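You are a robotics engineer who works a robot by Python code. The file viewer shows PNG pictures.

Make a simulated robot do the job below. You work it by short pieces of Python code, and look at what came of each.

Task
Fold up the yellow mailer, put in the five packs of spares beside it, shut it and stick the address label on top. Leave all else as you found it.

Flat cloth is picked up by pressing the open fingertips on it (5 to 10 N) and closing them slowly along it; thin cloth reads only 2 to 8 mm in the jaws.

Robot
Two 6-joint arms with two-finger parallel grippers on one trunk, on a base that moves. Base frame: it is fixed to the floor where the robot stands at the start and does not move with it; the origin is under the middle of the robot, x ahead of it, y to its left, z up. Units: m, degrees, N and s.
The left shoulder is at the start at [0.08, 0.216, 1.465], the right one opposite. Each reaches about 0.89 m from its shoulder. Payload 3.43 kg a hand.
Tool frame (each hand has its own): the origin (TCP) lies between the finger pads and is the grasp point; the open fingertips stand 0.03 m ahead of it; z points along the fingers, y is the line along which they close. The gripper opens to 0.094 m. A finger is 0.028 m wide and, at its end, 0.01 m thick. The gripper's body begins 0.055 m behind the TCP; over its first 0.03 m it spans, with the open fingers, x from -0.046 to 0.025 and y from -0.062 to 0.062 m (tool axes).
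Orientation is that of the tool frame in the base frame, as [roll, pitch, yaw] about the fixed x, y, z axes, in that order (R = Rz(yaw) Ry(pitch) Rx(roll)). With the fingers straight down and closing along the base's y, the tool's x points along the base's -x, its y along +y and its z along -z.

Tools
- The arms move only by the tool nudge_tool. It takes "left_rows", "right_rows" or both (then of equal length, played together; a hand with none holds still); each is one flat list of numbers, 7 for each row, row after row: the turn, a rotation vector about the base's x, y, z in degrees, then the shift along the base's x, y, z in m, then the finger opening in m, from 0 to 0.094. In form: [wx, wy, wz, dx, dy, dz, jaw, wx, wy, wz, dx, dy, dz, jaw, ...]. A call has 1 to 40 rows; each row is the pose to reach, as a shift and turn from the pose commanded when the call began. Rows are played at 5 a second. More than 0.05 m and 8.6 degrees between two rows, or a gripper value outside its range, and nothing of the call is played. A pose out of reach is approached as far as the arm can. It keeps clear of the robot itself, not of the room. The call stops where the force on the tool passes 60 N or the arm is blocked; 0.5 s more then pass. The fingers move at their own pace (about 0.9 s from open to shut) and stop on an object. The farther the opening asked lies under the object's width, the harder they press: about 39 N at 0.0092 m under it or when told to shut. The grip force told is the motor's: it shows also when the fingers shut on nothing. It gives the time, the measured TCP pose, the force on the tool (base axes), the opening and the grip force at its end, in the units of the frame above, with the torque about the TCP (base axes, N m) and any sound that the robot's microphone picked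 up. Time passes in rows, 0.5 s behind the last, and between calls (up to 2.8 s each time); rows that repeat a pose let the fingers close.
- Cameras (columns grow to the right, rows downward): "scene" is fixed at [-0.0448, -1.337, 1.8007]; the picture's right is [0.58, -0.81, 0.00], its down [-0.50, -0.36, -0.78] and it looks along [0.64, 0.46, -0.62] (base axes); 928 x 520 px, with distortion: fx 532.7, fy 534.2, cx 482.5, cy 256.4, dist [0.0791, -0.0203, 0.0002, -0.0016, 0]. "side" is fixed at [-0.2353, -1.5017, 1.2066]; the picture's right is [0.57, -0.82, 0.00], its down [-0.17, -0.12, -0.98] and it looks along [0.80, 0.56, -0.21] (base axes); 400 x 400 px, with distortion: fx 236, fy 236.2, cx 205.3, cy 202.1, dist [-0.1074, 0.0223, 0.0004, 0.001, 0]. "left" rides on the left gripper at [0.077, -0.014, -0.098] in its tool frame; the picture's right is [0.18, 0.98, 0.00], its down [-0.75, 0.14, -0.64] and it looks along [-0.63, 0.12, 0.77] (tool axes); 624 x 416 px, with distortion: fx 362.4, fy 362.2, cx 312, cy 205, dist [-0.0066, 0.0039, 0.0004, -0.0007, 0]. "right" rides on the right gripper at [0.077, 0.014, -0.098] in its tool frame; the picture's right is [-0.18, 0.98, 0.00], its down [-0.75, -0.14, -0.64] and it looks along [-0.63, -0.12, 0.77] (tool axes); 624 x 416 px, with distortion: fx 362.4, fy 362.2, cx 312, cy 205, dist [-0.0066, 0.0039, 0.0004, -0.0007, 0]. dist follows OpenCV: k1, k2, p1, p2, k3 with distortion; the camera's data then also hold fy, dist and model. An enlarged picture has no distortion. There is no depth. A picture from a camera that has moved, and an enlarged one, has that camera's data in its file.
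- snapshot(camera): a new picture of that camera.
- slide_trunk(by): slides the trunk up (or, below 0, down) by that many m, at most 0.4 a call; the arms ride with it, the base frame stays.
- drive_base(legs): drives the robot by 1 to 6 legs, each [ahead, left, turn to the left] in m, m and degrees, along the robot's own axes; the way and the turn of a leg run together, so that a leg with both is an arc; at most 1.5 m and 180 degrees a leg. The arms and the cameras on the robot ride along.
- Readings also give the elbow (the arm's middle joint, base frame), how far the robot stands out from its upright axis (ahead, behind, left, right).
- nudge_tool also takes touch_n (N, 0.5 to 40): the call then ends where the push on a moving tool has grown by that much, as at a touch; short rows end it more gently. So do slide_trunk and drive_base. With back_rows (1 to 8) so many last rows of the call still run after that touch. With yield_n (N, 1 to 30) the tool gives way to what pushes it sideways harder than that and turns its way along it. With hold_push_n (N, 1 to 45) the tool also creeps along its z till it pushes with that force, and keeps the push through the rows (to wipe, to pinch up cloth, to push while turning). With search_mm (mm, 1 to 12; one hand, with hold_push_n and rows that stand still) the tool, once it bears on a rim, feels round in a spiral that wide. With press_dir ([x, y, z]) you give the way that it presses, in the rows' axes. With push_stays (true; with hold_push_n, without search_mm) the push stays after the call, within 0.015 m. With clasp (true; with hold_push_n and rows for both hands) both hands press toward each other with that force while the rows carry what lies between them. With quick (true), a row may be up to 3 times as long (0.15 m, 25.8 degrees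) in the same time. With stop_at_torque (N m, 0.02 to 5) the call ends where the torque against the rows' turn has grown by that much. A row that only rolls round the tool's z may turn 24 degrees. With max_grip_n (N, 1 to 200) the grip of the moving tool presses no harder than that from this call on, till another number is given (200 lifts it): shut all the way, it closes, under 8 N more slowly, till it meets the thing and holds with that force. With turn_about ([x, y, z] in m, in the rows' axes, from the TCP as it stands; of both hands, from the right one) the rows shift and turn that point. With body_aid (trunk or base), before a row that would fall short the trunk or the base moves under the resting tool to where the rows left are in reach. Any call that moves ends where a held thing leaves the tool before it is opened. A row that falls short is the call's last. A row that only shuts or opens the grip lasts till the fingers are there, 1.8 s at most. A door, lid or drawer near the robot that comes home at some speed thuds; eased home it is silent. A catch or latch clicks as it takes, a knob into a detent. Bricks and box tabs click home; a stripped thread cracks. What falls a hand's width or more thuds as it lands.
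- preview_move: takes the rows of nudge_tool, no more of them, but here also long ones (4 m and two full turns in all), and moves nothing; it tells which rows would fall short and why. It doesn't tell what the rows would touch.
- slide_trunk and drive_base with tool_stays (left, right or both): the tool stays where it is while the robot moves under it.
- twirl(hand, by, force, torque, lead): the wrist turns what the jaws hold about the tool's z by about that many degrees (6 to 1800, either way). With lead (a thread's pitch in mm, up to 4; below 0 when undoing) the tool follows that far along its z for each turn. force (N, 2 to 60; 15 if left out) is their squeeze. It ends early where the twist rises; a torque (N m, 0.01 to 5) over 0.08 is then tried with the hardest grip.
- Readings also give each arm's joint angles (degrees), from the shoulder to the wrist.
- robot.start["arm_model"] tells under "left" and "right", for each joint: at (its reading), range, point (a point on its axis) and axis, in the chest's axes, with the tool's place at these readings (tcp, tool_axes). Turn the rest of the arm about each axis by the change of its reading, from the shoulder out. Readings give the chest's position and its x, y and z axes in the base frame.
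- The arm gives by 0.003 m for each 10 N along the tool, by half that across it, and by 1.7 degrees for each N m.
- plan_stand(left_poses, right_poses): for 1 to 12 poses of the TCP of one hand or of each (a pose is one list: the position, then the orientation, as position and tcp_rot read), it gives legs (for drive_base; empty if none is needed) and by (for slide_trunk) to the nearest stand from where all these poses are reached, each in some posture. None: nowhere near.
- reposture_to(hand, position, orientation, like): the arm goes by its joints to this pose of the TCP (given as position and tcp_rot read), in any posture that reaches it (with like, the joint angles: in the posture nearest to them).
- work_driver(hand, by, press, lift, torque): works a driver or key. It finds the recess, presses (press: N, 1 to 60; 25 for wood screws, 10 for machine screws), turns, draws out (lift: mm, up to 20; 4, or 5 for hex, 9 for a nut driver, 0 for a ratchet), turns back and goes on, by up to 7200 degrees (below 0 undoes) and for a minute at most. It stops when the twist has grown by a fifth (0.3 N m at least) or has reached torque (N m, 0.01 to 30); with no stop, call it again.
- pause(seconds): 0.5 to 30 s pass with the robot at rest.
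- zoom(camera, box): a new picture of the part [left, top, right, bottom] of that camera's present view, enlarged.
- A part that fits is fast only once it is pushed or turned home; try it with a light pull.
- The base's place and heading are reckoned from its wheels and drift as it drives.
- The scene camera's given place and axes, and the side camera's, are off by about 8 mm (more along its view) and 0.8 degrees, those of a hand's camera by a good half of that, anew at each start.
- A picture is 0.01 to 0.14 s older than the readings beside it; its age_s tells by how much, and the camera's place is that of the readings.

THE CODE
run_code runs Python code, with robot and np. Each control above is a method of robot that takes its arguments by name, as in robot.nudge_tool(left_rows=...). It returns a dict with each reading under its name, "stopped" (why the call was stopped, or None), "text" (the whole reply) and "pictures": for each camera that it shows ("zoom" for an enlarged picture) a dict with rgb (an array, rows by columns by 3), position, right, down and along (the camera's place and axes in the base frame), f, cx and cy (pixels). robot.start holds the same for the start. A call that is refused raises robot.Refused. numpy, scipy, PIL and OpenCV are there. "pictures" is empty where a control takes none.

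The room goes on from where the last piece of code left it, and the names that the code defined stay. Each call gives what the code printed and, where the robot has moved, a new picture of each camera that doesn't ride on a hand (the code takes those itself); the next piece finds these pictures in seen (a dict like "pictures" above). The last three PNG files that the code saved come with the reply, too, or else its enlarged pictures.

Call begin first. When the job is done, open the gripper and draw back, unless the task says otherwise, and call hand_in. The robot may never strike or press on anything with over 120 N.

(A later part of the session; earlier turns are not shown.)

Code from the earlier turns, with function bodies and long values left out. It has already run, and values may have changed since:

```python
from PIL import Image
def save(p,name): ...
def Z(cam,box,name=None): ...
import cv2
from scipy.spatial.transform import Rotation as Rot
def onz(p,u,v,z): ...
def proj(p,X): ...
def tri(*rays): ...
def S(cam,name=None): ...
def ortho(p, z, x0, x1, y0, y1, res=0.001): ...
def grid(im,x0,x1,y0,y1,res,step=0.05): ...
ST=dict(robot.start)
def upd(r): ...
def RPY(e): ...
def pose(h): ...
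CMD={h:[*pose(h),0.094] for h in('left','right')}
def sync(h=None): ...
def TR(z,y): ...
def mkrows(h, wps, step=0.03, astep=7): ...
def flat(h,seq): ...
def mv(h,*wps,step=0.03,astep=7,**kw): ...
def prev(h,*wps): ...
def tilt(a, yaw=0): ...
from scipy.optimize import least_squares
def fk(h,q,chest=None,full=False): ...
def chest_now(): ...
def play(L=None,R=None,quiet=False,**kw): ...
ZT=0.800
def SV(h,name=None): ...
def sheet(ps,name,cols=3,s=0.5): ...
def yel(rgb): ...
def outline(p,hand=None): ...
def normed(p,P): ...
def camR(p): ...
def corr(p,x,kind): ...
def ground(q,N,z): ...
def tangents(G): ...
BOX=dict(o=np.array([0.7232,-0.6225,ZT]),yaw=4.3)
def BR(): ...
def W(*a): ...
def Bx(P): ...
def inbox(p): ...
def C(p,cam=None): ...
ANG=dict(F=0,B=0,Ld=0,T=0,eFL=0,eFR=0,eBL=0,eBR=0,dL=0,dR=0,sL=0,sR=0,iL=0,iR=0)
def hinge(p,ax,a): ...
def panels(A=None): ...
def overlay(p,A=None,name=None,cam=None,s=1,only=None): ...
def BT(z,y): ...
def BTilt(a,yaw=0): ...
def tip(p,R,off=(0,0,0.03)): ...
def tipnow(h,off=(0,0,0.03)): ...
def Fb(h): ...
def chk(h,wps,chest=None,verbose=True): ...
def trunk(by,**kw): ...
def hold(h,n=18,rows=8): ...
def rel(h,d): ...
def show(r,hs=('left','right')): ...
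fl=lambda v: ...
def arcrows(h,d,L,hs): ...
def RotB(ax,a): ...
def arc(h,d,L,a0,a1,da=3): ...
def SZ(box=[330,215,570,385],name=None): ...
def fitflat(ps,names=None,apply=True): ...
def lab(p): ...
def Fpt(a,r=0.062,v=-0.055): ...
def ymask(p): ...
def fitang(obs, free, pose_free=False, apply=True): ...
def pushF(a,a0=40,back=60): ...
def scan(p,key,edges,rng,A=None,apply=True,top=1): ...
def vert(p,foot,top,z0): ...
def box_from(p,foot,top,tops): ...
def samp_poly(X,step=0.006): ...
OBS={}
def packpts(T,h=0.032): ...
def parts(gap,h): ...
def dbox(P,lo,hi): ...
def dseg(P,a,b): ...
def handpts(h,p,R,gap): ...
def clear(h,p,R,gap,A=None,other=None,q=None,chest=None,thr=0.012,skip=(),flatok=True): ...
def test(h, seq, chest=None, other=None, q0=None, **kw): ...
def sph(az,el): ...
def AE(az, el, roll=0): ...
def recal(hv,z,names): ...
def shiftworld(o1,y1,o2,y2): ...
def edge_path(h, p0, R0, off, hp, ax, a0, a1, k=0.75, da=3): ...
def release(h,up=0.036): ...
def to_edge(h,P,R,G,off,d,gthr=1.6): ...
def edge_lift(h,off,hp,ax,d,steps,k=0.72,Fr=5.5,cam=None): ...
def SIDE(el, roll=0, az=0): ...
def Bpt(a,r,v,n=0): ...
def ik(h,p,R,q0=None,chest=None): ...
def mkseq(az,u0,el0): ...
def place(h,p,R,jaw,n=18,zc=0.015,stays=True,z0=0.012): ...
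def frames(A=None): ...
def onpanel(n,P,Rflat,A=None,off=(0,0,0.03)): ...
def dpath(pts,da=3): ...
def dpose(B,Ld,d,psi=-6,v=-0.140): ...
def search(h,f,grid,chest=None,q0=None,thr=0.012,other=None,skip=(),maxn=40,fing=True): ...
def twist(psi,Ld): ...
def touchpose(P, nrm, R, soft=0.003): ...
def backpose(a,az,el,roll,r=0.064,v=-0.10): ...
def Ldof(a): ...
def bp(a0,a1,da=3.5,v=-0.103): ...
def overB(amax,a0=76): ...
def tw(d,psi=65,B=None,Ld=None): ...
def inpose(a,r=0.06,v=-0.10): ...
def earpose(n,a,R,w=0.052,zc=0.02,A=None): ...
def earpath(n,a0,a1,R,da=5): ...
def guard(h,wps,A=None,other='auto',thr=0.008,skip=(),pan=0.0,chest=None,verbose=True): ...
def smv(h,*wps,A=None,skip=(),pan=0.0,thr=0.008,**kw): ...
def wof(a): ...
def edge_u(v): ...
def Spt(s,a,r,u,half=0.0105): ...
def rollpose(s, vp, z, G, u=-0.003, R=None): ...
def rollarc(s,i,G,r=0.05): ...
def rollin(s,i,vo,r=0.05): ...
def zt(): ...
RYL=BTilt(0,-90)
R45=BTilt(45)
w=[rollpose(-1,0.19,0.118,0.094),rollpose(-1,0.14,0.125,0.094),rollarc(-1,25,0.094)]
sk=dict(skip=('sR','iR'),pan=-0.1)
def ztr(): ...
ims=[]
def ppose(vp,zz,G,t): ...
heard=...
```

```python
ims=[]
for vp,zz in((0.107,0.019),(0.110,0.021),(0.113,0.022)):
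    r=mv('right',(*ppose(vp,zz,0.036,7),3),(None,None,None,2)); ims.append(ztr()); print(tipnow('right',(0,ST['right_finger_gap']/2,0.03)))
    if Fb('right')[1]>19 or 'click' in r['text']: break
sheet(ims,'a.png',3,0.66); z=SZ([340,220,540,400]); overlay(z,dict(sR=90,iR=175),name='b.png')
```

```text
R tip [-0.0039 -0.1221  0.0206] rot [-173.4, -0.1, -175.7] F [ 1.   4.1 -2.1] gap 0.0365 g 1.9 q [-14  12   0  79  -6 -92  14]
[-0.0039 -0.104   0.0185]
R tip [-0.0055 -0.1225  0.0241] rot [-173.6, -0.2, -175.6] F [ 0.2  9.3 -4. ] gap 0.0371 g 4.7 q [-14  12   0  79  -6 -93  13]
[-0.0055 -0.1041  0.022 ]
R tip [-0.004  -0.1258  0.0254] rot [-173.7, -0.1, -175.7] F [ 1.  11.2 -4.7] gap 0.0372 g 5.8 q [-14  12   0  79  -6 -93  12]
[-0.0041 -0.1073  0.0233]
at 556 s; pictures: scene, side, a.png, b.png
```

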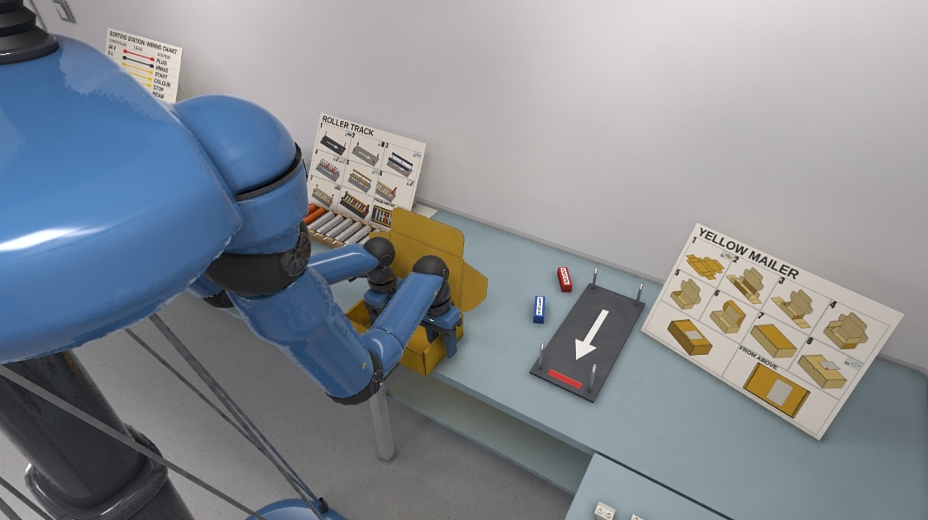

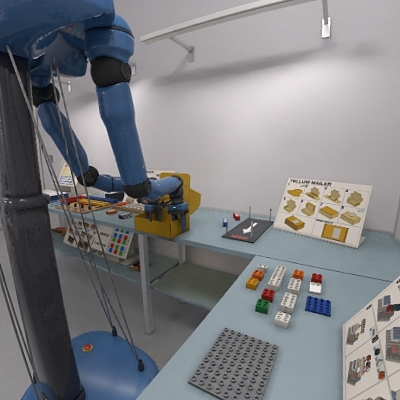

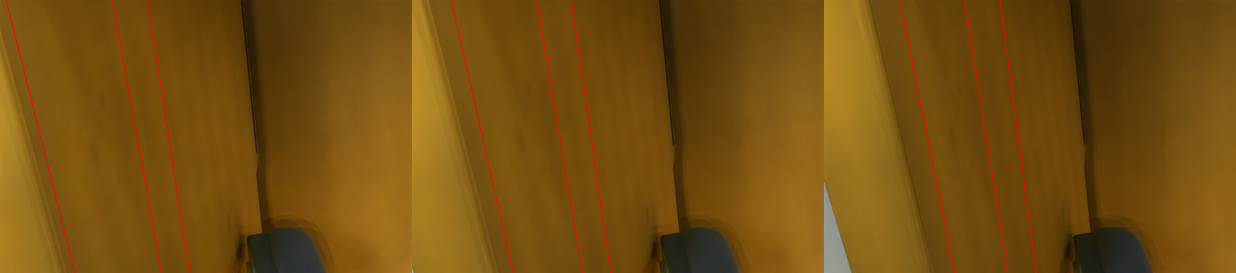

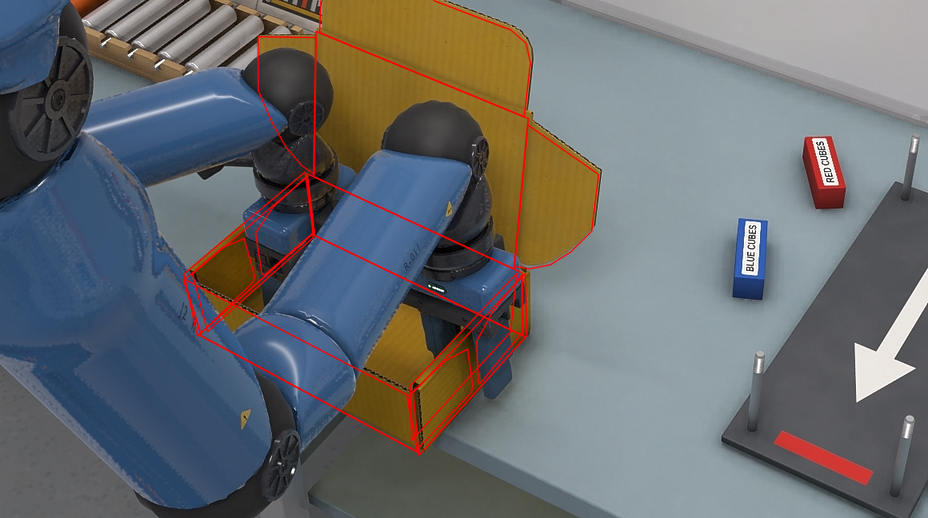

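```python
ims=[]
r=mv('right',(*ppose(0.104,0.021,0.036,7),2),(*ppose(0.101,0.010,0.036,7),4),(None,None,None,2)); ims.append(ztr())
for vp,zz in((0.106,0.011),(0.110,0.013),(0.113,0.014),(0.116,0.015),(0.119,0.0155),(0.121,0.0155)):
    r=mv('right',(*ppose(vp,zz,0.034,7),2),(None,None,None,2)); ims.append(ztr()); print(tipnow('right',(0,ST['right_finger_gap']/2,0.03)))
    if Fb('right')[1]>17 or 'click' in r['text']: break
sheet(ims,'a.png',4,0.5)
```

```text
R tip [-0.0045 -0.1184  0.0131] rot [-173.0, -0.2, -175.8] F [-0.1  0.6  0.2] gap 0.0356 g 0.0 q [-15  12   0  76  -7 -91  14]
R tip [-0.0045 -0.1194  0.0142] rot [-172.6, -0.2, -175.7] F [-0.1  2.2  0.2] gap 0.0345 g 0.9 q [-15  12   0  76  -7 -91  14]
[-0.0046 -0.1023  0.0119]
R tip [-0.0042 -0.1225  0.014 ] rot [-173.1, -0.2, -175.6] F [ 0.9  8.  -3.8] gap 0.0351 g 4.4 q [-14  12   0  77  -7 -91  14]
[-0.0043 -0.105   0.0119]
R tip [-0.0042 -0.1252  0.0165] rot [-173.2, -0.2, -175.6] F [-0.5  9.1 -4.2] gap 0.0352 g 5.2 q [-14  12   0  77  -6 -91  13]
[-0.0043 -0.1077  0.0144]
R tip [-0.0047 -0.1281  0.0153] rot [-173.4, -0.2, -175.5] F [-1.8 11.6 -2. ] gap 0.0357 g 5.4 q [-14  12   0  77  -6 -91  12]
[-0.0049 -0.1103  0.0132]
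R tip [-0.0037 -0.1314  0.0164] rot [-173.3, -0.3, -175.6] F [-0.4 10.3 -4. ] gap 0.035 g 4.9 q [-13  12   0  78  -6 -91  12]
[-0.0038 -0.114   0.0144]
R tip [-0.0044 -0.1343  0.016 ] rot [-173.3, -0.3, -175.6] F [ 0.7 10.9 -4.3] gap 0.0353 g 5.7 q [-13  12   0  78  -6 -91  12]
[-0.0045 -0.1167  0.0139]
at 563 s; pictures: scene, side, a.png
```

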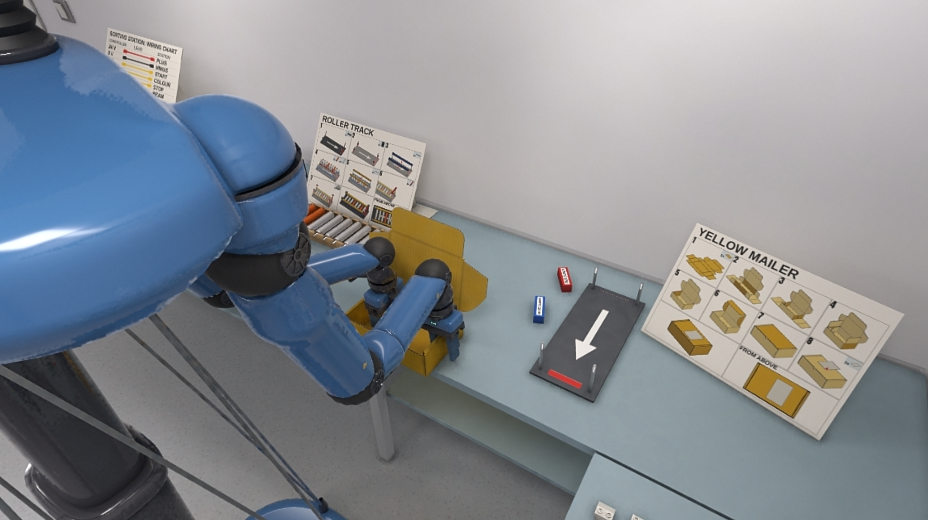

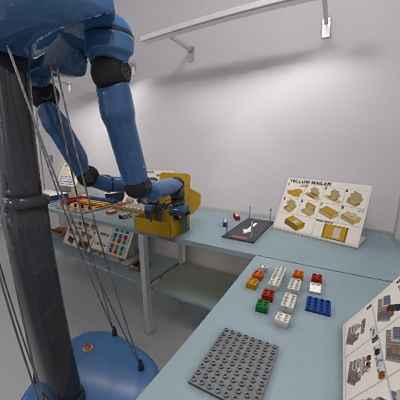

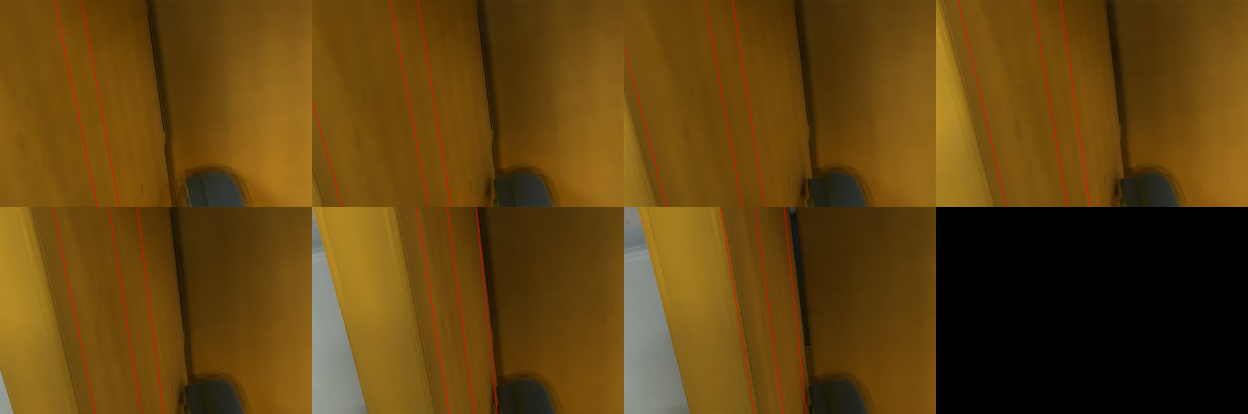

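```python
ims=[]
r=mv('right',(*ppose(0.1225,0.0155,0.034,7),2),(None,None,None,2)); ims.append(ztr())
r=mv('right',(*ppose(0.1225,0.008,0.034,7),4),(None,None,None,3)); ims.append(ztr())
if 'click' in r['text']:
    r=mv('right',(*ppose(0.110,0.011,0.034,7),4),(*ppose(0.098,0.013,0.046,5),4),(None,None,None,2)); ims.append(ztr())
sheet(ims,'a.png',3,0.66); pr=SV('right','b.png')
```

```text
R tip [-0.0045 -0.1346  0.016 ] rot [-173.4, -0.3, -175.5] F [-0.4 12.3 -4.9] gap 0.0359 g 6.8 q [-13  12   0  78  -6 -91  12]
R tip [-0.0039 -0.1338  0.0143] rot [-173.8, -0.2, -175.5] F [-2.4 12.2  6.7] gap 0.0357 g 5.1 q [-12  12   0  77  -6 -91  12]
  > heard: click, click
R tip [-0.0034 -0.119   0.0161] rot [-174.7, -0.3, -175.8] F [ 0.1  0.3 -0.8] gap 0.0462 g 0.1 q [-14  12   0  78  -5 -91  13]
at 568 s; pictures: scene, side, a.png, b.png
```

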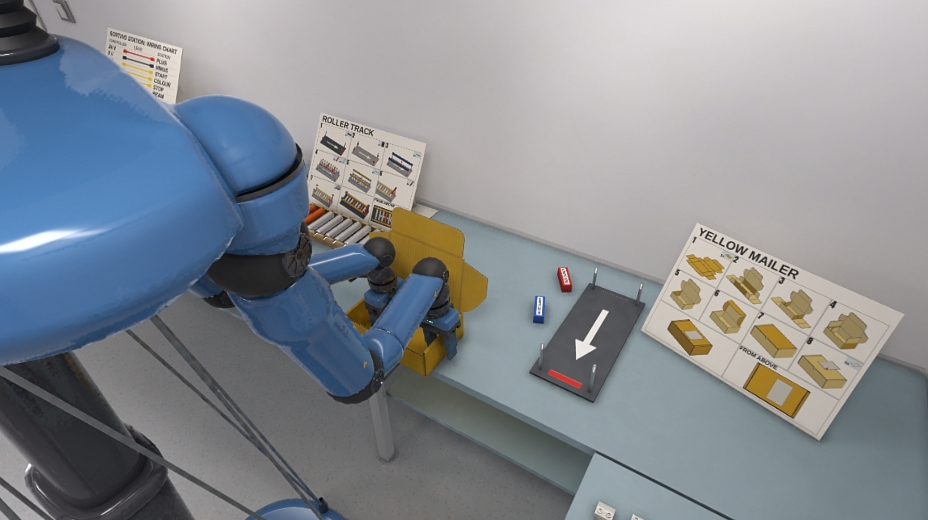

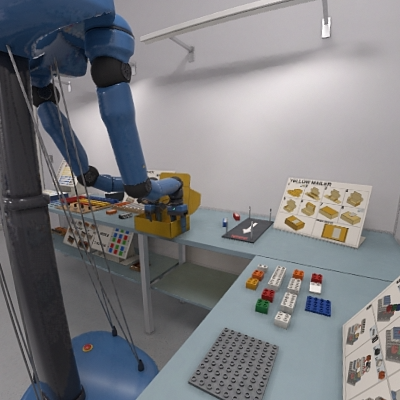

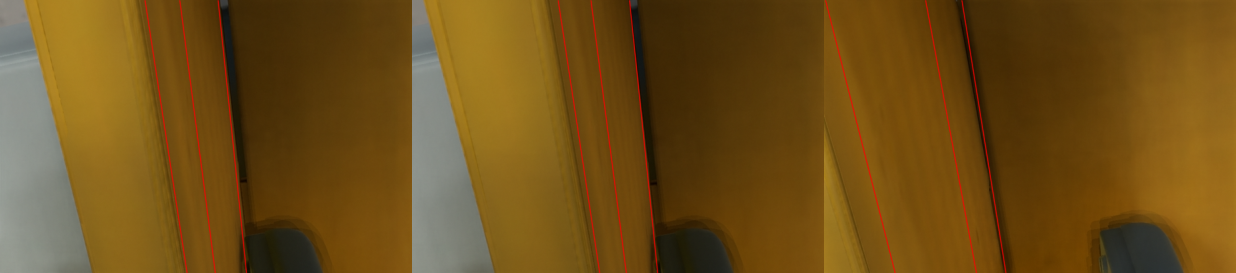

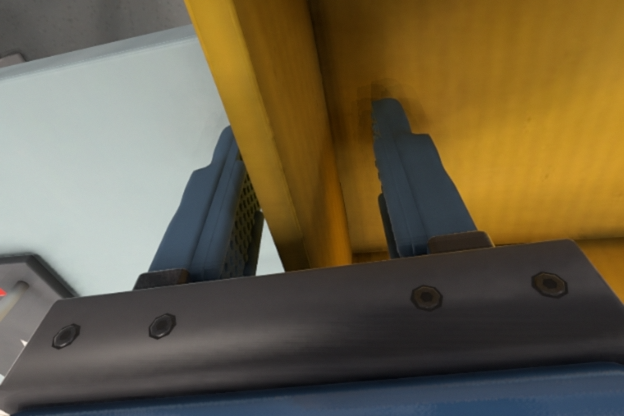

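```python
ANG.update(sR=90,iR=180,eFR=90,eBR=90); BOX['o']=W(0,-0.002,0)
sync('right'); D=BTilt(0)
mv('right',(tip([-0.003,-0.118,0.04],D),D,0.04),quiet=True)
release('left',0.03)
smv('left',(tip([-0.003,0.058,0.11],RYL),RYL,0.05),(tip([-0.02,0.2,0.12],RYL),RYL,0.05),quiet=True)
r=mv('right',(None,None,0.0,6),max_grip_n=20)
r=mv('right',(rel('right',[0.06,0,0.0005]),None,None),step=0.006)
r=mv('right',(None,None,0.04,4),max_grip_n=200)
BOX['o']=W(0.06,0,0); D=BTilt(0); sync('right')
smv('right',(rel('right',[0,0,0.075]),None,0.04),pan=-0.003,quiet=True)
Rv=BTilt(15)
smv('right',(tip([-0.06,-0.22,0.13],Rv),Rv,0.04),quiet=True)
z=SZ([330,190,570,420]); overlay(z,name='a.png'); save(z,'b.png')
```

```text
R tip [-0.0017 -0.1189  0.0386] rot [179.9, 0.0, -175.7] F [-0.3 -0.1  2.5] gap 0.0134 g 19.2 q [-11  11   0  84   0 -94  10]
R tip [ 0.0559 -0.1169  0.0383] rot [-179.9, -0.2, -175.8] F [-0.  -0.3 -0.9] gap 0.0134 g 18.8 q [-10  20   0  70   0 -91   9]
R tip [ 0.0561 -0.1171  0.0386] rot [-179.9, -0.2, -175.8] F [-0.5 -0.5 -0.1] gap 0.0405 g 0.1 q [-10  20   0  70   0 -91   9]
at 582 s; pictures: scene, side, a.png, b.png
```

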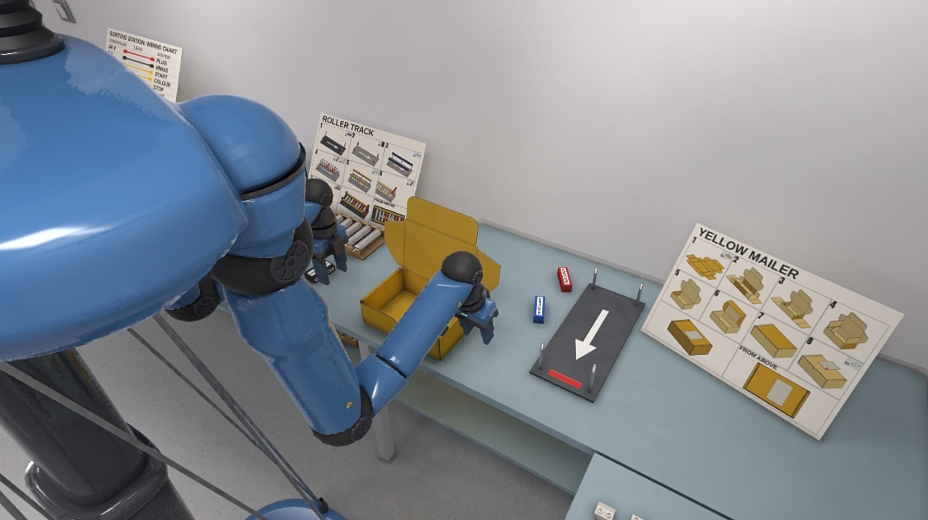

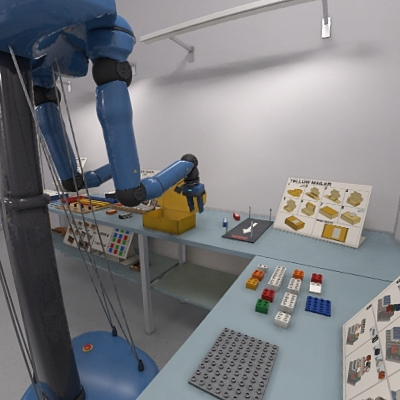

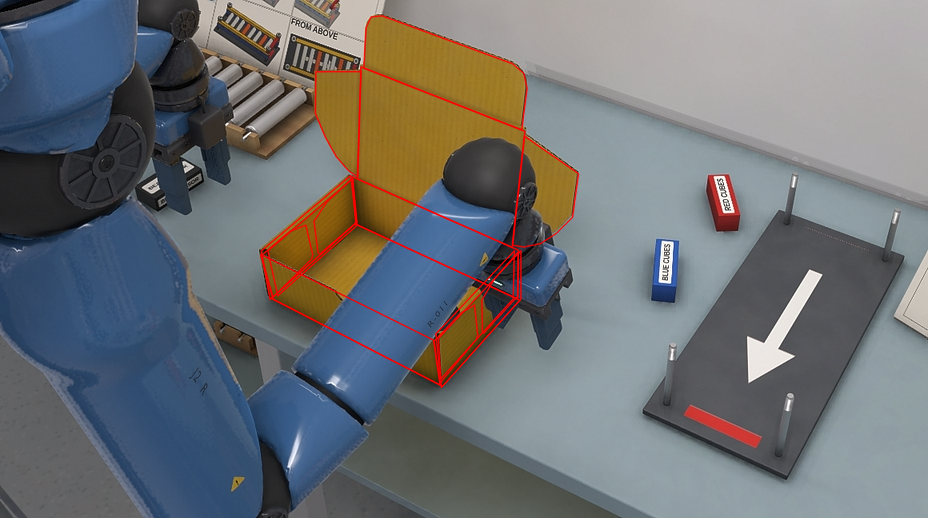

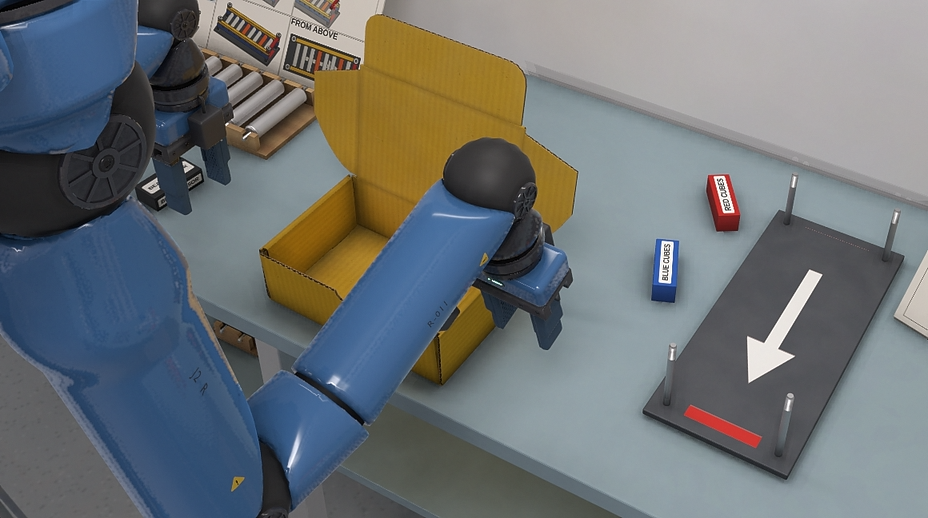

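```python
print(OBS.keys())
p=S('scene'); save(p['rgb'],'now.png') if False else None
```

```text
dict_keys(['posts', 'plate', 'blue', 'red', 'black', 'tray', 'card'])
at 582 s; pictures: none, as the robot has not moved
```

```python
save(p,'now.png')
```

```text
at 582 s; pictures: now.png
```

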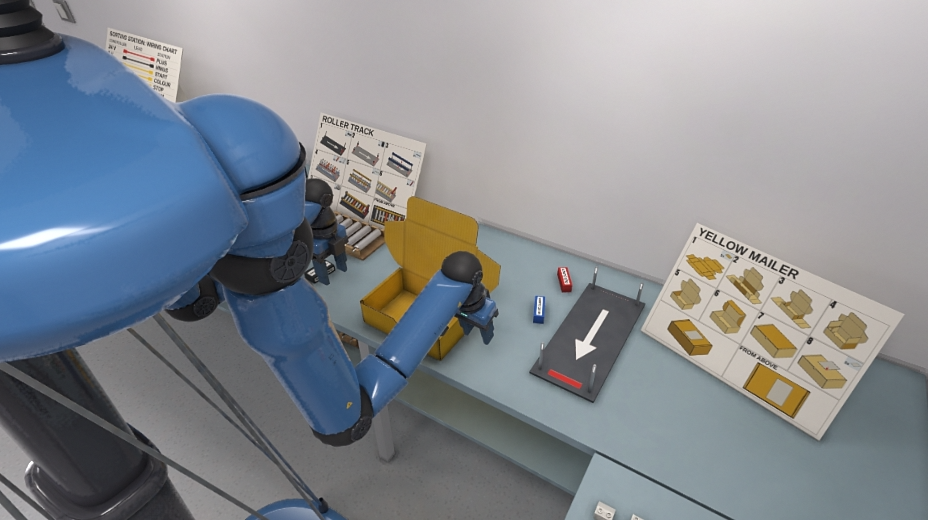

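```python
pc=Z('scene',[640,215,910,445],'card.png')
pz=SZ([480,240,620,345],'packs.png')
print(pc['rgb'].shape)
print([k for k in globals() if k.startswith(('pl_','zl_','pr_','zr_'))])
```

```text
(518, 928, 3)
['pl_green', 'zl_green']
at 582 s; pictures: card.png, packs.png
```

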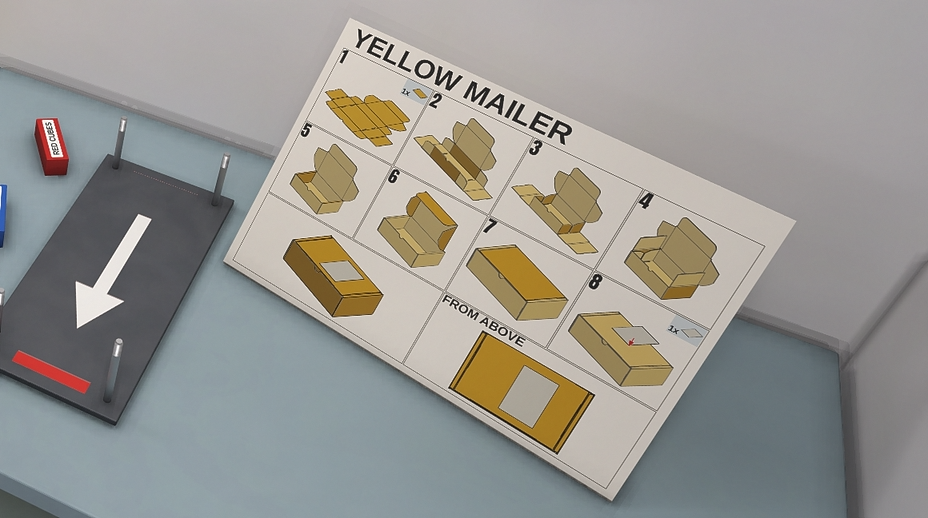

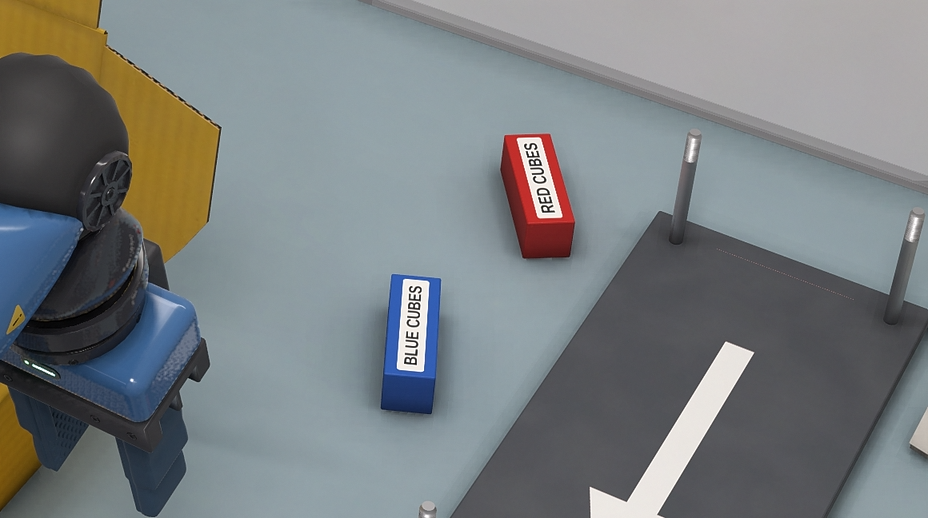

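```python
def cub(x):
    cx,cy,yaw,L,Wd,H=x; R=Rot.from_euler('z',yaw,degrees=True)
    return {(a,b,c):np.array([cx,cy,ZT])+R.apply([a*L/2,b*Wd/2,c*H]) for a in(-1,1) for b in(-1,1) for c in(0,1)}
def fitcub(obs,x0):
    def res(x):
        P=cub(x); return np.concatenate([proj(C(p),P[k])[0]-uv for p,k,uv in obs])
    s=least_squares(res,np.array(x0,float),x_scale=[.001,.001,1,.001,.001,.001]); print(s.x.round(4),'res',s.fun.round(1)); return s.x
PK={}
PK['blue']=fitcub([(pz,(1,1,1),(391,275)),(pz,(1,-1,1),(441,279)),(pz,(-1,-1,1),(436,379)),(pz,(-1,1,1),(383,375)),(pz,(-1,1,0),(381,409)),(pz,(-1,-1,0),(432,413))],[.891,-.862,30,.076,.028,.028])
PK['red']=fitcub([(pz,(1,1,1),(504,135)),(pz,(1,-1,1),(550,134)),(pz,(-1,-1,1),(574,222)),(pz,(-1,1,1),(525,223)),(pz,(-1,1,0),(523,257)),(pz,(-1,-1,0),(571,256))],[1.038,-.855,40,.076,.028,.028])
print(ST['text'])
```

```text
[ 0.8916 -0.8624 29.2445  0.0774  0.0272  0.0251] res [-0.2 -0.3 -0.1  0.2 -0.1  0.5  0.7 -0.4 -0.5 -0.5  0.1  0.4]
[ 1.0383 -0.8558 39.4286  0.0772  0.0273  0.0253] res [-0.2  0.1  0.4 -0.2  0.8 -0.   1.4  0.4 -1.2  0.1 -1.2 -0.4]
time: 582.4
left_position: [0.582, -0.4395, 0.9512]
left_tcp_rot: [179.9, 0.3, 94.2]
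left_wrist_force: [-0.2, -0.4, 0.3]
left_moment: [0.01, 0.01, 0.0]
left_finger_gap: 0.0501
left_gripper_force: 0.1
left_joint angles: [-4.6, 7.4, 0.0, 103.2, 0.3, -110.5, -84.6]
left_elbow: [0.2692, -0.4306, 1.0827]
right_position: [0.6232, -0.8569, 0.9619]
right_tcp_rot: [179.7, 15.4, -176.2]
right_wrist_force: [0.1, -0.4, 0.8]
right_moment: [-0.01, -0.01, 0.03]
right_finger_gap: 0.0405
right_gripper_force: 0.1
right_joint angles: [3.6, 1.5, 0.0, 110.6, 1.4, -96.8, -3.6]
right_elbow: [0.2612, -0.862, 1.0746]
right joints allow a turn about the tool's z of: [170.0, -160.0]
trunk travel left (down, up): [-0.767, 0.073]
robot x, y, heading: [0.1196, -0.6496, 3.6]
stands out: [0.521, 0.387, 0.338, 0.344]
chest position: [0.1214, -0.6505, 1.4351]
chest axes: [[0.9981, 0.0618, -0.0003], [-0.0618, 0.9981, -0.0001], [0.0003, 0.0001, 1.0]]
at 582 s; pictures: none, as the robot has not moved
```

```python
c0,A0=chest_now()
def ch(f=0,l=0,z=0): return (c0+A0@np.array([f,l,0])+[0,0,z],A0)
def wtip(P,R): return np.array(P,float)-R.apply([0,0,.03])
b=PK['blue']; r_=PK['red']
Rb=tilt(0,b[2]-90); Rp=BTilt(0,-90)
for f,z in[(0.08,-0.1),(0.11,-0.1),(0.11,-0.05),(0.11,-0.15)]:
    print('--',f,z)
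    seq=[(wtip([b[0],b[1],ZT+0.005],Rb),Rb,0.094),(wtip([b[0],b[1],ZT+0.06],Rb),Rb,0.077),(tip([0.0,-0.2,0.10],Rp),Rp,0.077),(tip([0.006,-0.04,0.10],Rp),Rp,0.077),(tip([0.006,-0.04,0.008],Rp),Rp,0.09)]
    for a in(20,30,40):
        Rr=tilt(a,r_[2]); seq.append((np.array([r_[0],r_[1],ZT+0.015])-Rr.apply([0,0,.015]),Rr,0.05))
    test('right',seq,ch(f,0,z),skip=('blue','red'))
```

```text
-- 0.08 -0.1
[ 0.199 -0.244  0.005] q [  4  46  39   0 -84  60]  []
[ 0.199 -0.244  0.06 ] q [  4  44  52   0 -96  60]  []
[-0.  -0.2  0.1] q [   0    8  114    0 -115   89] FAIL 0.029 []
[ 0.006 -0.04   0.1  ] q [ -22   14  106    0 -115  111] FAIL 0.023 []
[ 0.006 -0.04   0.008] q [ -22   13   93    0 -106  111]  ['B/car 11', 'Ld/car 0']
[ 0.35  -0.246  0.001] q [  7  58  12  16 -47 -50] FAIL 0.058 ['posts/body 7']
[ 0.352 -0.244  0.002] q [  9  56  12  27 -43 -58] FAIL 0.047 ['posts/body 7']
[ 0.354 -0.243  0.004] q [ 11  55  12  40 -39 -70] FAIL 0.040 ['posts/body 7', 'plate/cam 10']
-- 0.11 -0.1
[ 0.199 -0.244  0.005] q [  4  37  54   0 -91  60]  []
[ 0.199 -0.244  0.06 ] q [   4   37   64    0 -101   60]  []
[-0.  -0.2  0.1] q [   0    3  120    0 -115   89] FAIL 0.032 []
[ 0.006 -0.04   0.1  ] q [ -23    9  112    0 -115  113] FAIL 0.028 []
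[ 0.006 -0.04   0.008] q [ -23    8   99    0 -108  113]  ['B/car 11', 'Ld/car 0']
[ 0.35  -0.246  0.001] q [  7  58  12  16 -50 -51] FAIL 0.036 ['posts/body 7']
[ 0.352 -0.244  0.002] q [ 10  56  12  27 -46 -60] FAIL 0.025 ['posts/body 7']
[ 0.354 -0.243  0.004] q [ 12  54  12  41 -42 -72] FAIL 0.018 ['posts/body 7', 'plate/cam 10']
-- 0.11 -0.05
[ 0.199 -0.244  0.005] q [  4  40  40   0 -80  60]  []
[ 0.199 -0.244  0.06 ] q [  4  37  55   0 -92  60]  []
[-0.  -0.2  0.1] q [   0    4  112    0 -115   89] FAIL 0.004 []
[ 0.006 -0.04   0.1  ] q [ -23   10  105    0 -115  113]  []
[ 0.006 -0.04   0.008] q [-23   8  91   0 -99 113]  ['B/car 11', 'Ld/car 0']
[ 0.35  -0.246  0.001] q [  7  54  12  17 -44 -52] FAIL 0.056 ['posts/body 7']
[ 0.352 -0.244  0.002] q [  9  52  12  28 -40 -61] FAIL 0.046 ['posts/body 7']
[ 0.354 -0.243  0.004] q [ 11  50  12  43 -36 -74] FAIL 0.041 ['posts/body 7', 'plate/cam 10']
-- 0.11 -0.15
[ 0.199 -0.244  0.005] q [   4   37   63    0 -100   60]  []
[ 0.199 -0.244  0.06 ] q [   4   39   70    0 -109   60]  []
[-0.  -0.2  0.1] q [   0    2  127    0 -115   89] FAIL 0.059 []
[ 0.006 -0.04   0.1  ] q [ -23    9  119    0 -115  113] FAIL 0.055 []
[ 0.006 -0.04   0.008] q [ -23   10  106    0 -115  113] FAIL 0.004 ['B/car 11', 'Ld/car 0']
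[ 0.35  -0.246  0.001] q [  8  62  12  16 -57 -50] FAIL 0.019 ['posts/body 7']
[ 0.352 -0.244  0.002] q [ 10  60  12  26 -53 -58] FAIL 0.007 ['posts/body 7']
[ 0.354 -0.243  0.004] q [ 12  54  21  37 -52 -66]  ['posts/body 7', 'plate/cam 10']
at 582 s; pictures: none, as the robot has not moved
```

```python
R=tilt(0,0)
smv('left',(wtip([0.57,-0.36,0.92],tilt(0,-45)),tilt(0,-45),0.094),(wtip([0.57,-0.31,0.92],R),R,0.094),(None,None,None,2))
a1=SV('left','a1.png')
smv('left',(wtip([0.57,-0.14,0.92],R),R,0.094),(None,None,None,2))
a2=SV('left','a2.png')
```

```text
L tip [-0.0832  0.3301  0.1212] rot [179.8, 0.3, -179.9] F [ 0.3 -0.5  0.6] gap 0.0939 g 0.0 q [  14    8    0  102    0 -110  -18]
L tip [-0.0704  0.5002  0.1189] rot [179.9, 0.3, 180.0] F [-0.6 -0.1 -0.6] gap 0.0939 g 0.0 q [  34   21    0   84    0 -104  -38]
at 587 s; pictures: scene, side, a1.png, a2.png
```

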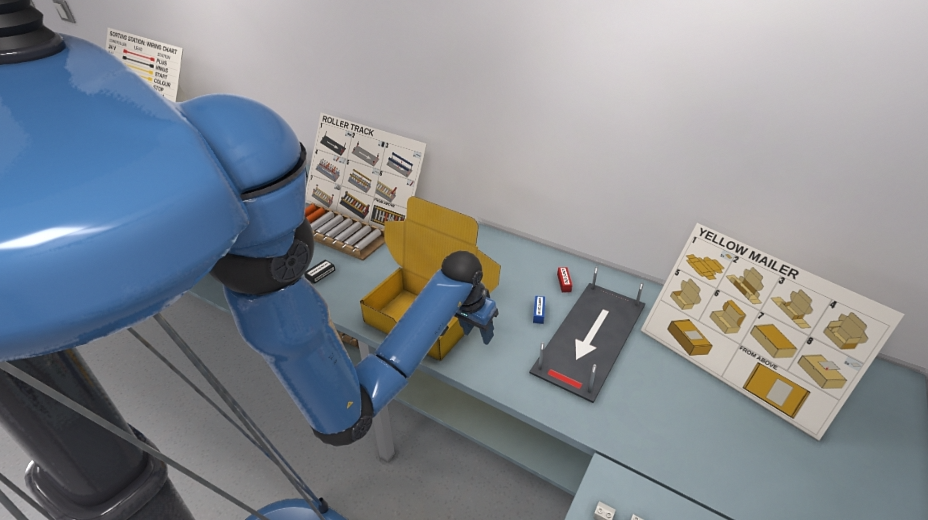

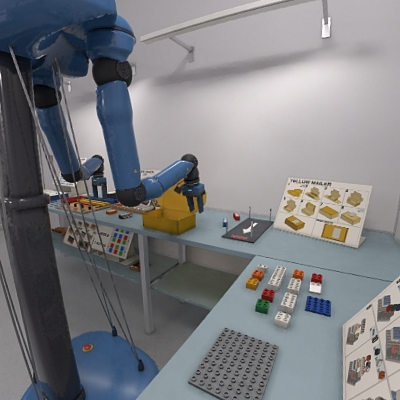

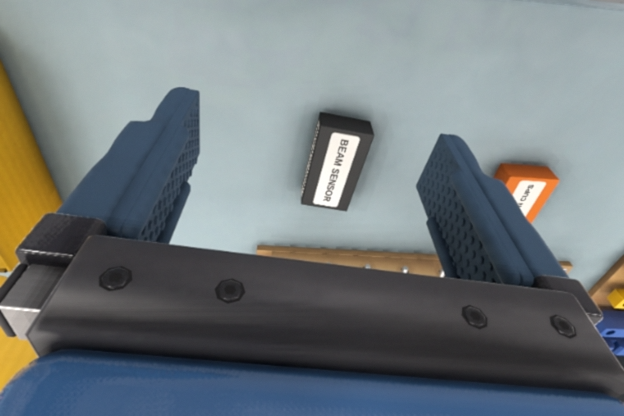

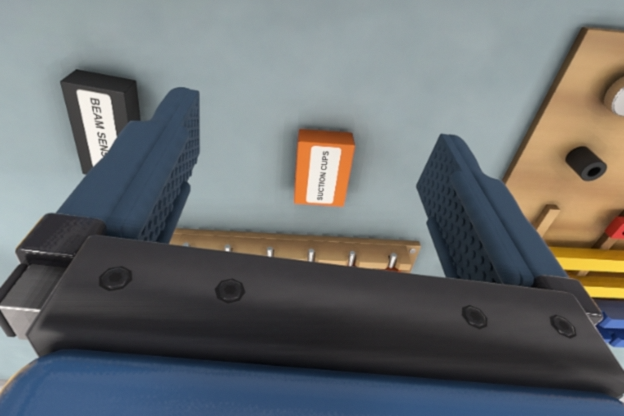

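```python
def crop(p,box,s,name=None):
    im=p['rgb'][box[1]:box[3],box[0]:box[2]]; im=cv2.resize(im,None,fx=s,fy=s,interpolation=cv2.INTER_CUBIC)
    if name: Image.fromarray(im).save(name)
    return im
def unc(uv,box,s): return (np.array(uv,float)+0.5)/s-0.5+np.array(box[:2])
def ZH(h,box,name=None):
    p=Z(h,box,name); p['hand']=h; p['tool']=pose(h); return p
z2=ZH('left',[235,110,415,230],'z2.png')
crop(a1,[280,100,400,220],5,'c1.png'); 
zs=SZ([290,245,355,295],'zs.png')
```

```text
at 587 s; pictures: z2.png, c1.png, zs.png
```

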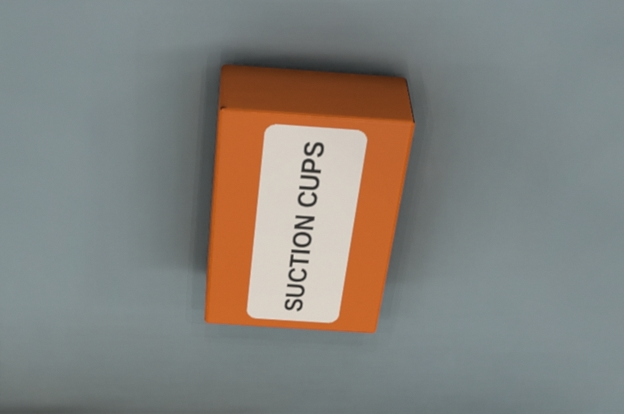

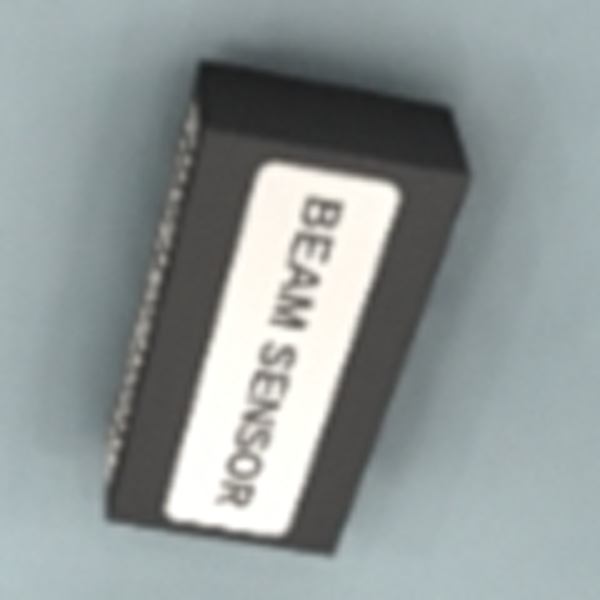

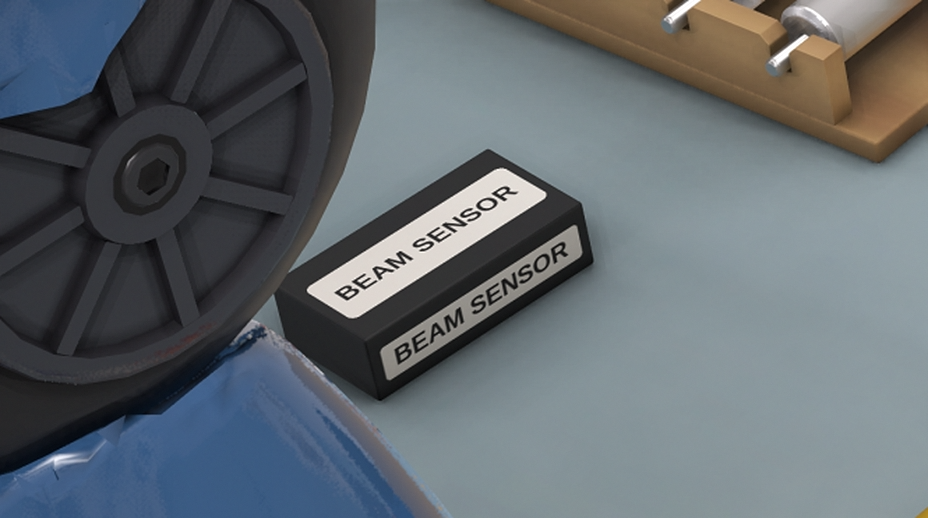

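```python
PK['orange']=fitcub([(z2,(-1,-1,1),(219,108)),(z2,(-1,1,1),(415,122)),(z2,(1,1,1),(375,331)),(z2,(1,-1,1),(205,321)),(z2,(-1,-1,0),(222,65)),(z2,(-1,1,0),(406,77))],[.665,-.1,0,.06,.04,.02])
U=lambda uv:unc(uv,[280,100],5)
PK['black']=fitcub([(a1,(-1,-1,1),U((197,126))),(a1,(-1,1,1),U((470,178))),(a1,(1,1,1),U((334,556))),(a1,(1,-1,1),U((108,517))),(a1,(-1,-1,0),U((202,59))),(a1,(-1,1,0),U((452,107)))],[.65,-.27,0,.075,.04,.02])
fitcub([(zs,(1,1,1),(488,149)),(zs,(1,-1,1),(582,204)),(zs,(1,-1,0),(594,262)),(zs,(-1,-1,1),(367,341)),(zs,(-1,-1,0),(381,401))],PK['black'])
for n in('black','orange'):
    b=PK[n]; Rb=tilt(0,b[2]-90)
    test('left',[(wtip([b[0],b[1],ZT+0.09],Rb),Rb,0.094),(wtip([b[0],b[1],ZT+0.004],Rb),Rb,0.094),(tip([-0.003,0.07,0.10],Rp),Rp,0.07),(tip([-0.003,0.07,0.005],Rp),Rp,0.08),(tip([-0.003,0.03,0.005],Rp),Rp,0.085)],skip=('black',))
```

```text
[ 0.6575 -0.114   6.1494  0.0594  0.042   0.0192] res [ 0.8  0.2 -0.5 -0.2  0.5  0.1 -0.1  0.  -0.6 -0.7  0.   0.6]
[ 0.6496 -0.2776 -0.5531  0.0737  0.0396  0.0213] res [ 1.   0.2  0.1 -0.2  0.2 -0.4 -0.5  0.3 -0.7  0.  -0.2  0.1]
[ 0.6503 -0.2758 -1.0331  0.074   0.0395  0.0211] res [ 0.1 -0.2 -0.3 -0.2  0.1  0.3 -0.3  0.5  0.4 -0.4]
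[-0.     0.356  0.09 ] q [  15   22   77    0  -99 -109]  []
[-0.     0.356  0.004] q [  15   23   59    0  -83 -109]  []
[-0.003  0.07   0.1  ] q [ -19   24   76    0 -100  -70]  []
[-0.003  0.07   0.005] q [-19  26  56   0 -81 -70]  []
[-0.003  0.03   0.005] q [-23  29  50   0 -79 -66]  ['F/car 12', 'Ld/car 11']
[0.019 0.519 0.09 ] q [  30   38   51    0  -88 -118]  []
[0.019 0.519 0.004] q [  30   49   12    0  -60 -118] FAIL 0.006 []
[-0.003  0.07   0.1  ] q [ -19   24   76    0 -100  -70]  []
[-0.003  0.07   0.005] q [-19  26  56   0 -81 -70]  []
[-0.003  0.03   0.005] q [-23  29  50   0 -79 -66]  ['F/car 12', 'Ld/car 11']
at 587 s; pictures: none, as the robot has not moved
```

```python
mv('right',(rel('right',[0,-0.02,0.04]),None,None),quiet=True)
trunk(-0.035)
b=PK['black'].copy(); b[1]=-0.277; b[2]=-0.8; Rb=tilt(0,b[2]-90)
smv('left',(wtip([0.60,-0.24,0.89],tilt(0,-45)),tilt(0,-45),0.094),(wtip([b[0],b[1],ZT+0.06],Rb),Rb,0.094),(wtip([b[0],b[1],ZT+0.035],Rb),Rb,0.094),(None,None,None,2),skip=('black',))
SV('left','a.png');
```

```text
chest [0.12, -0.6517, 1.4004]
L tip [-0.0006  0.3568  0.0322] rot [-179.7, 0.1, 89.1] F [ 0.2 -0.2 -0.5] gap 0.0939 g 0.0 q [  15   22    0   73    0  -95 -109]
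at 593 s; pictures: scene, side, a.png
```

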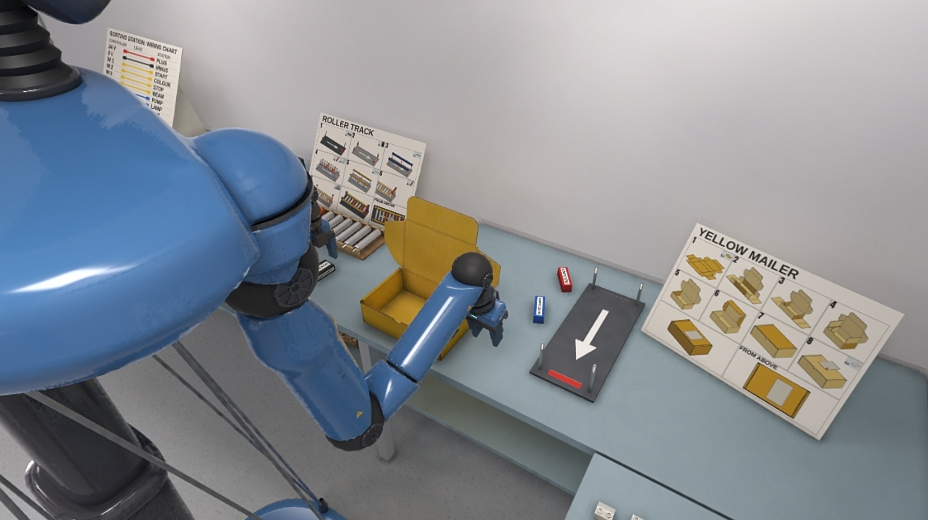

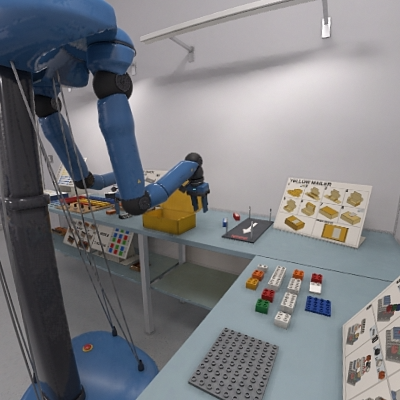

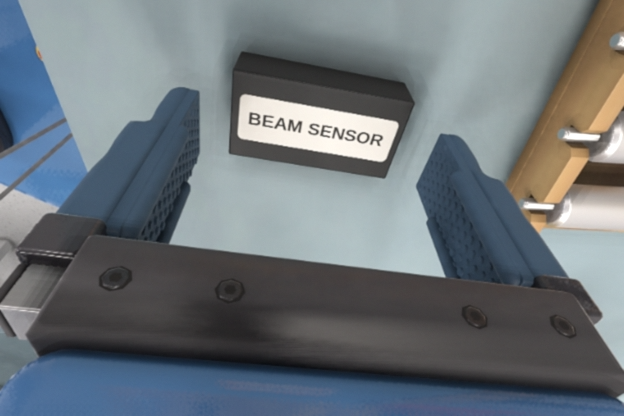

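```python
def grab(h,P,R,z=0.006,n=15,up=0.10):
    r=mv(h,(wtip([P[0],P[1],ZT+z],R),R,None),(None,None,None,1),step=0.01,touch_n=6)
    if r['stopped']: raise RuntimeError('touched')
    r=mv(h,(None,None,0.0,1),(None,None,0.0,5),max_grip_n=n)
    if up: r=mv(h,(CMD[h][0]+[0,0,0.02],None,None,2),(CMD[h][0]+[0,0,up],None,None),(None,None,None,2))
    return r
grab('left',b,Rb,up=0.105)
OBS.pop('black',None)
SV('left','a.png');
```

```text
L tip [-0.0003  0.3554  0.0029] rot [-179.6, 0.1, 89.1] F [ 0.2 -0.6  0.6] gap 0.0939 g 0.0 q [  15   22    0   67    0  -90 -109]
L tip [-0.0008  0.3563  0.0029] rot [-179.8, -0.1, 89.1] F [-0.5 -0.9  0.5] gap 0.0743 g 13.6 q [  15   22    0   68    0  -90 -109]
L tip [-0.0002  0.3587  0.1114] rot [-179.8, -0.1, 89.1] F [ 0.4  0.2 -0.6] gap 0.0743 g 14.0 q [  15   23    0   86    0 -109 -110]
at 599 s; pictures: scene, side, a.png
```

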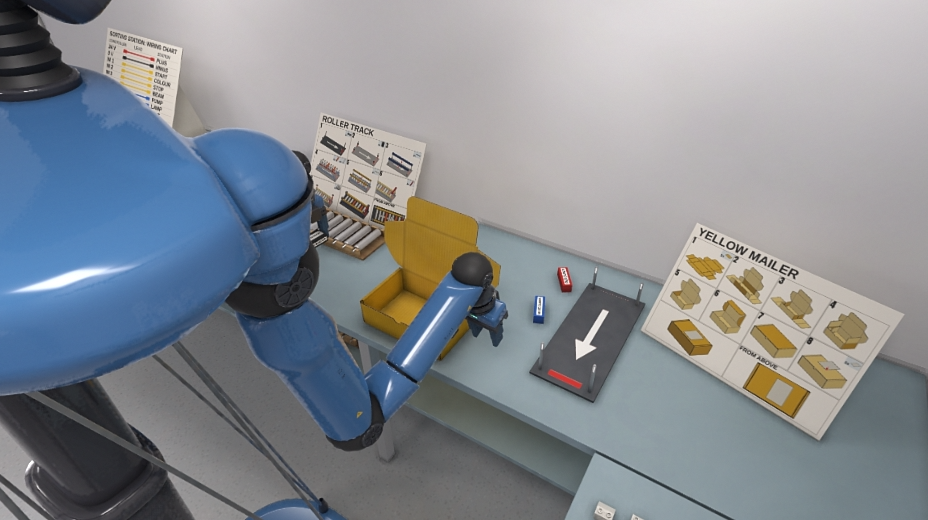

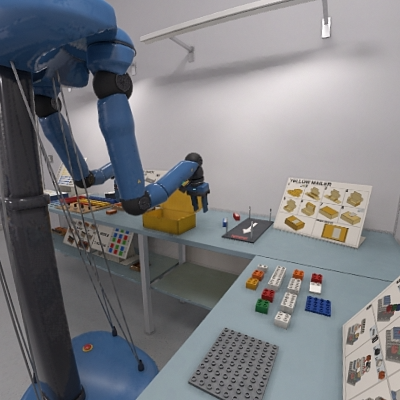

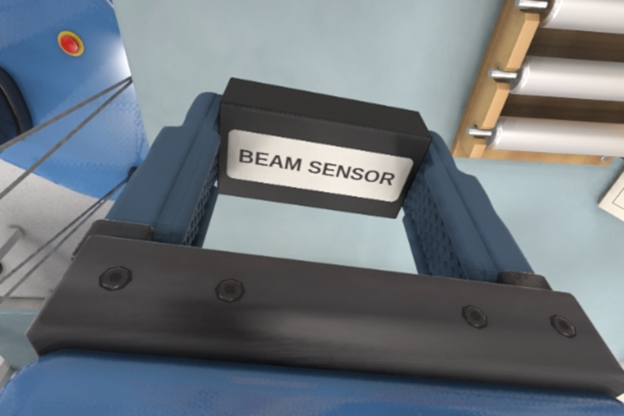

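```python
smv('left',(tip([-0.012,0.20,0.11],Rp),Rp,None),(tip([-0.006,0.023,0.11],Rp),Rp,None),(tip([-0.004,0.023,0.06],Rp),Rp,None),(None,None,None,2))
p=SV('left'); overlay(p,name='a.png');
```

```text
L tip [-0.0045  0.0246  0.0587] rot [-179.8, 0.0, 93.8] F [-0.4  0.6 -1. ] gap 0.0743 g 13.9 q [-24  27   0  70   0 -97 -66]
at 602 s; pictures: scene, side, a.png
```

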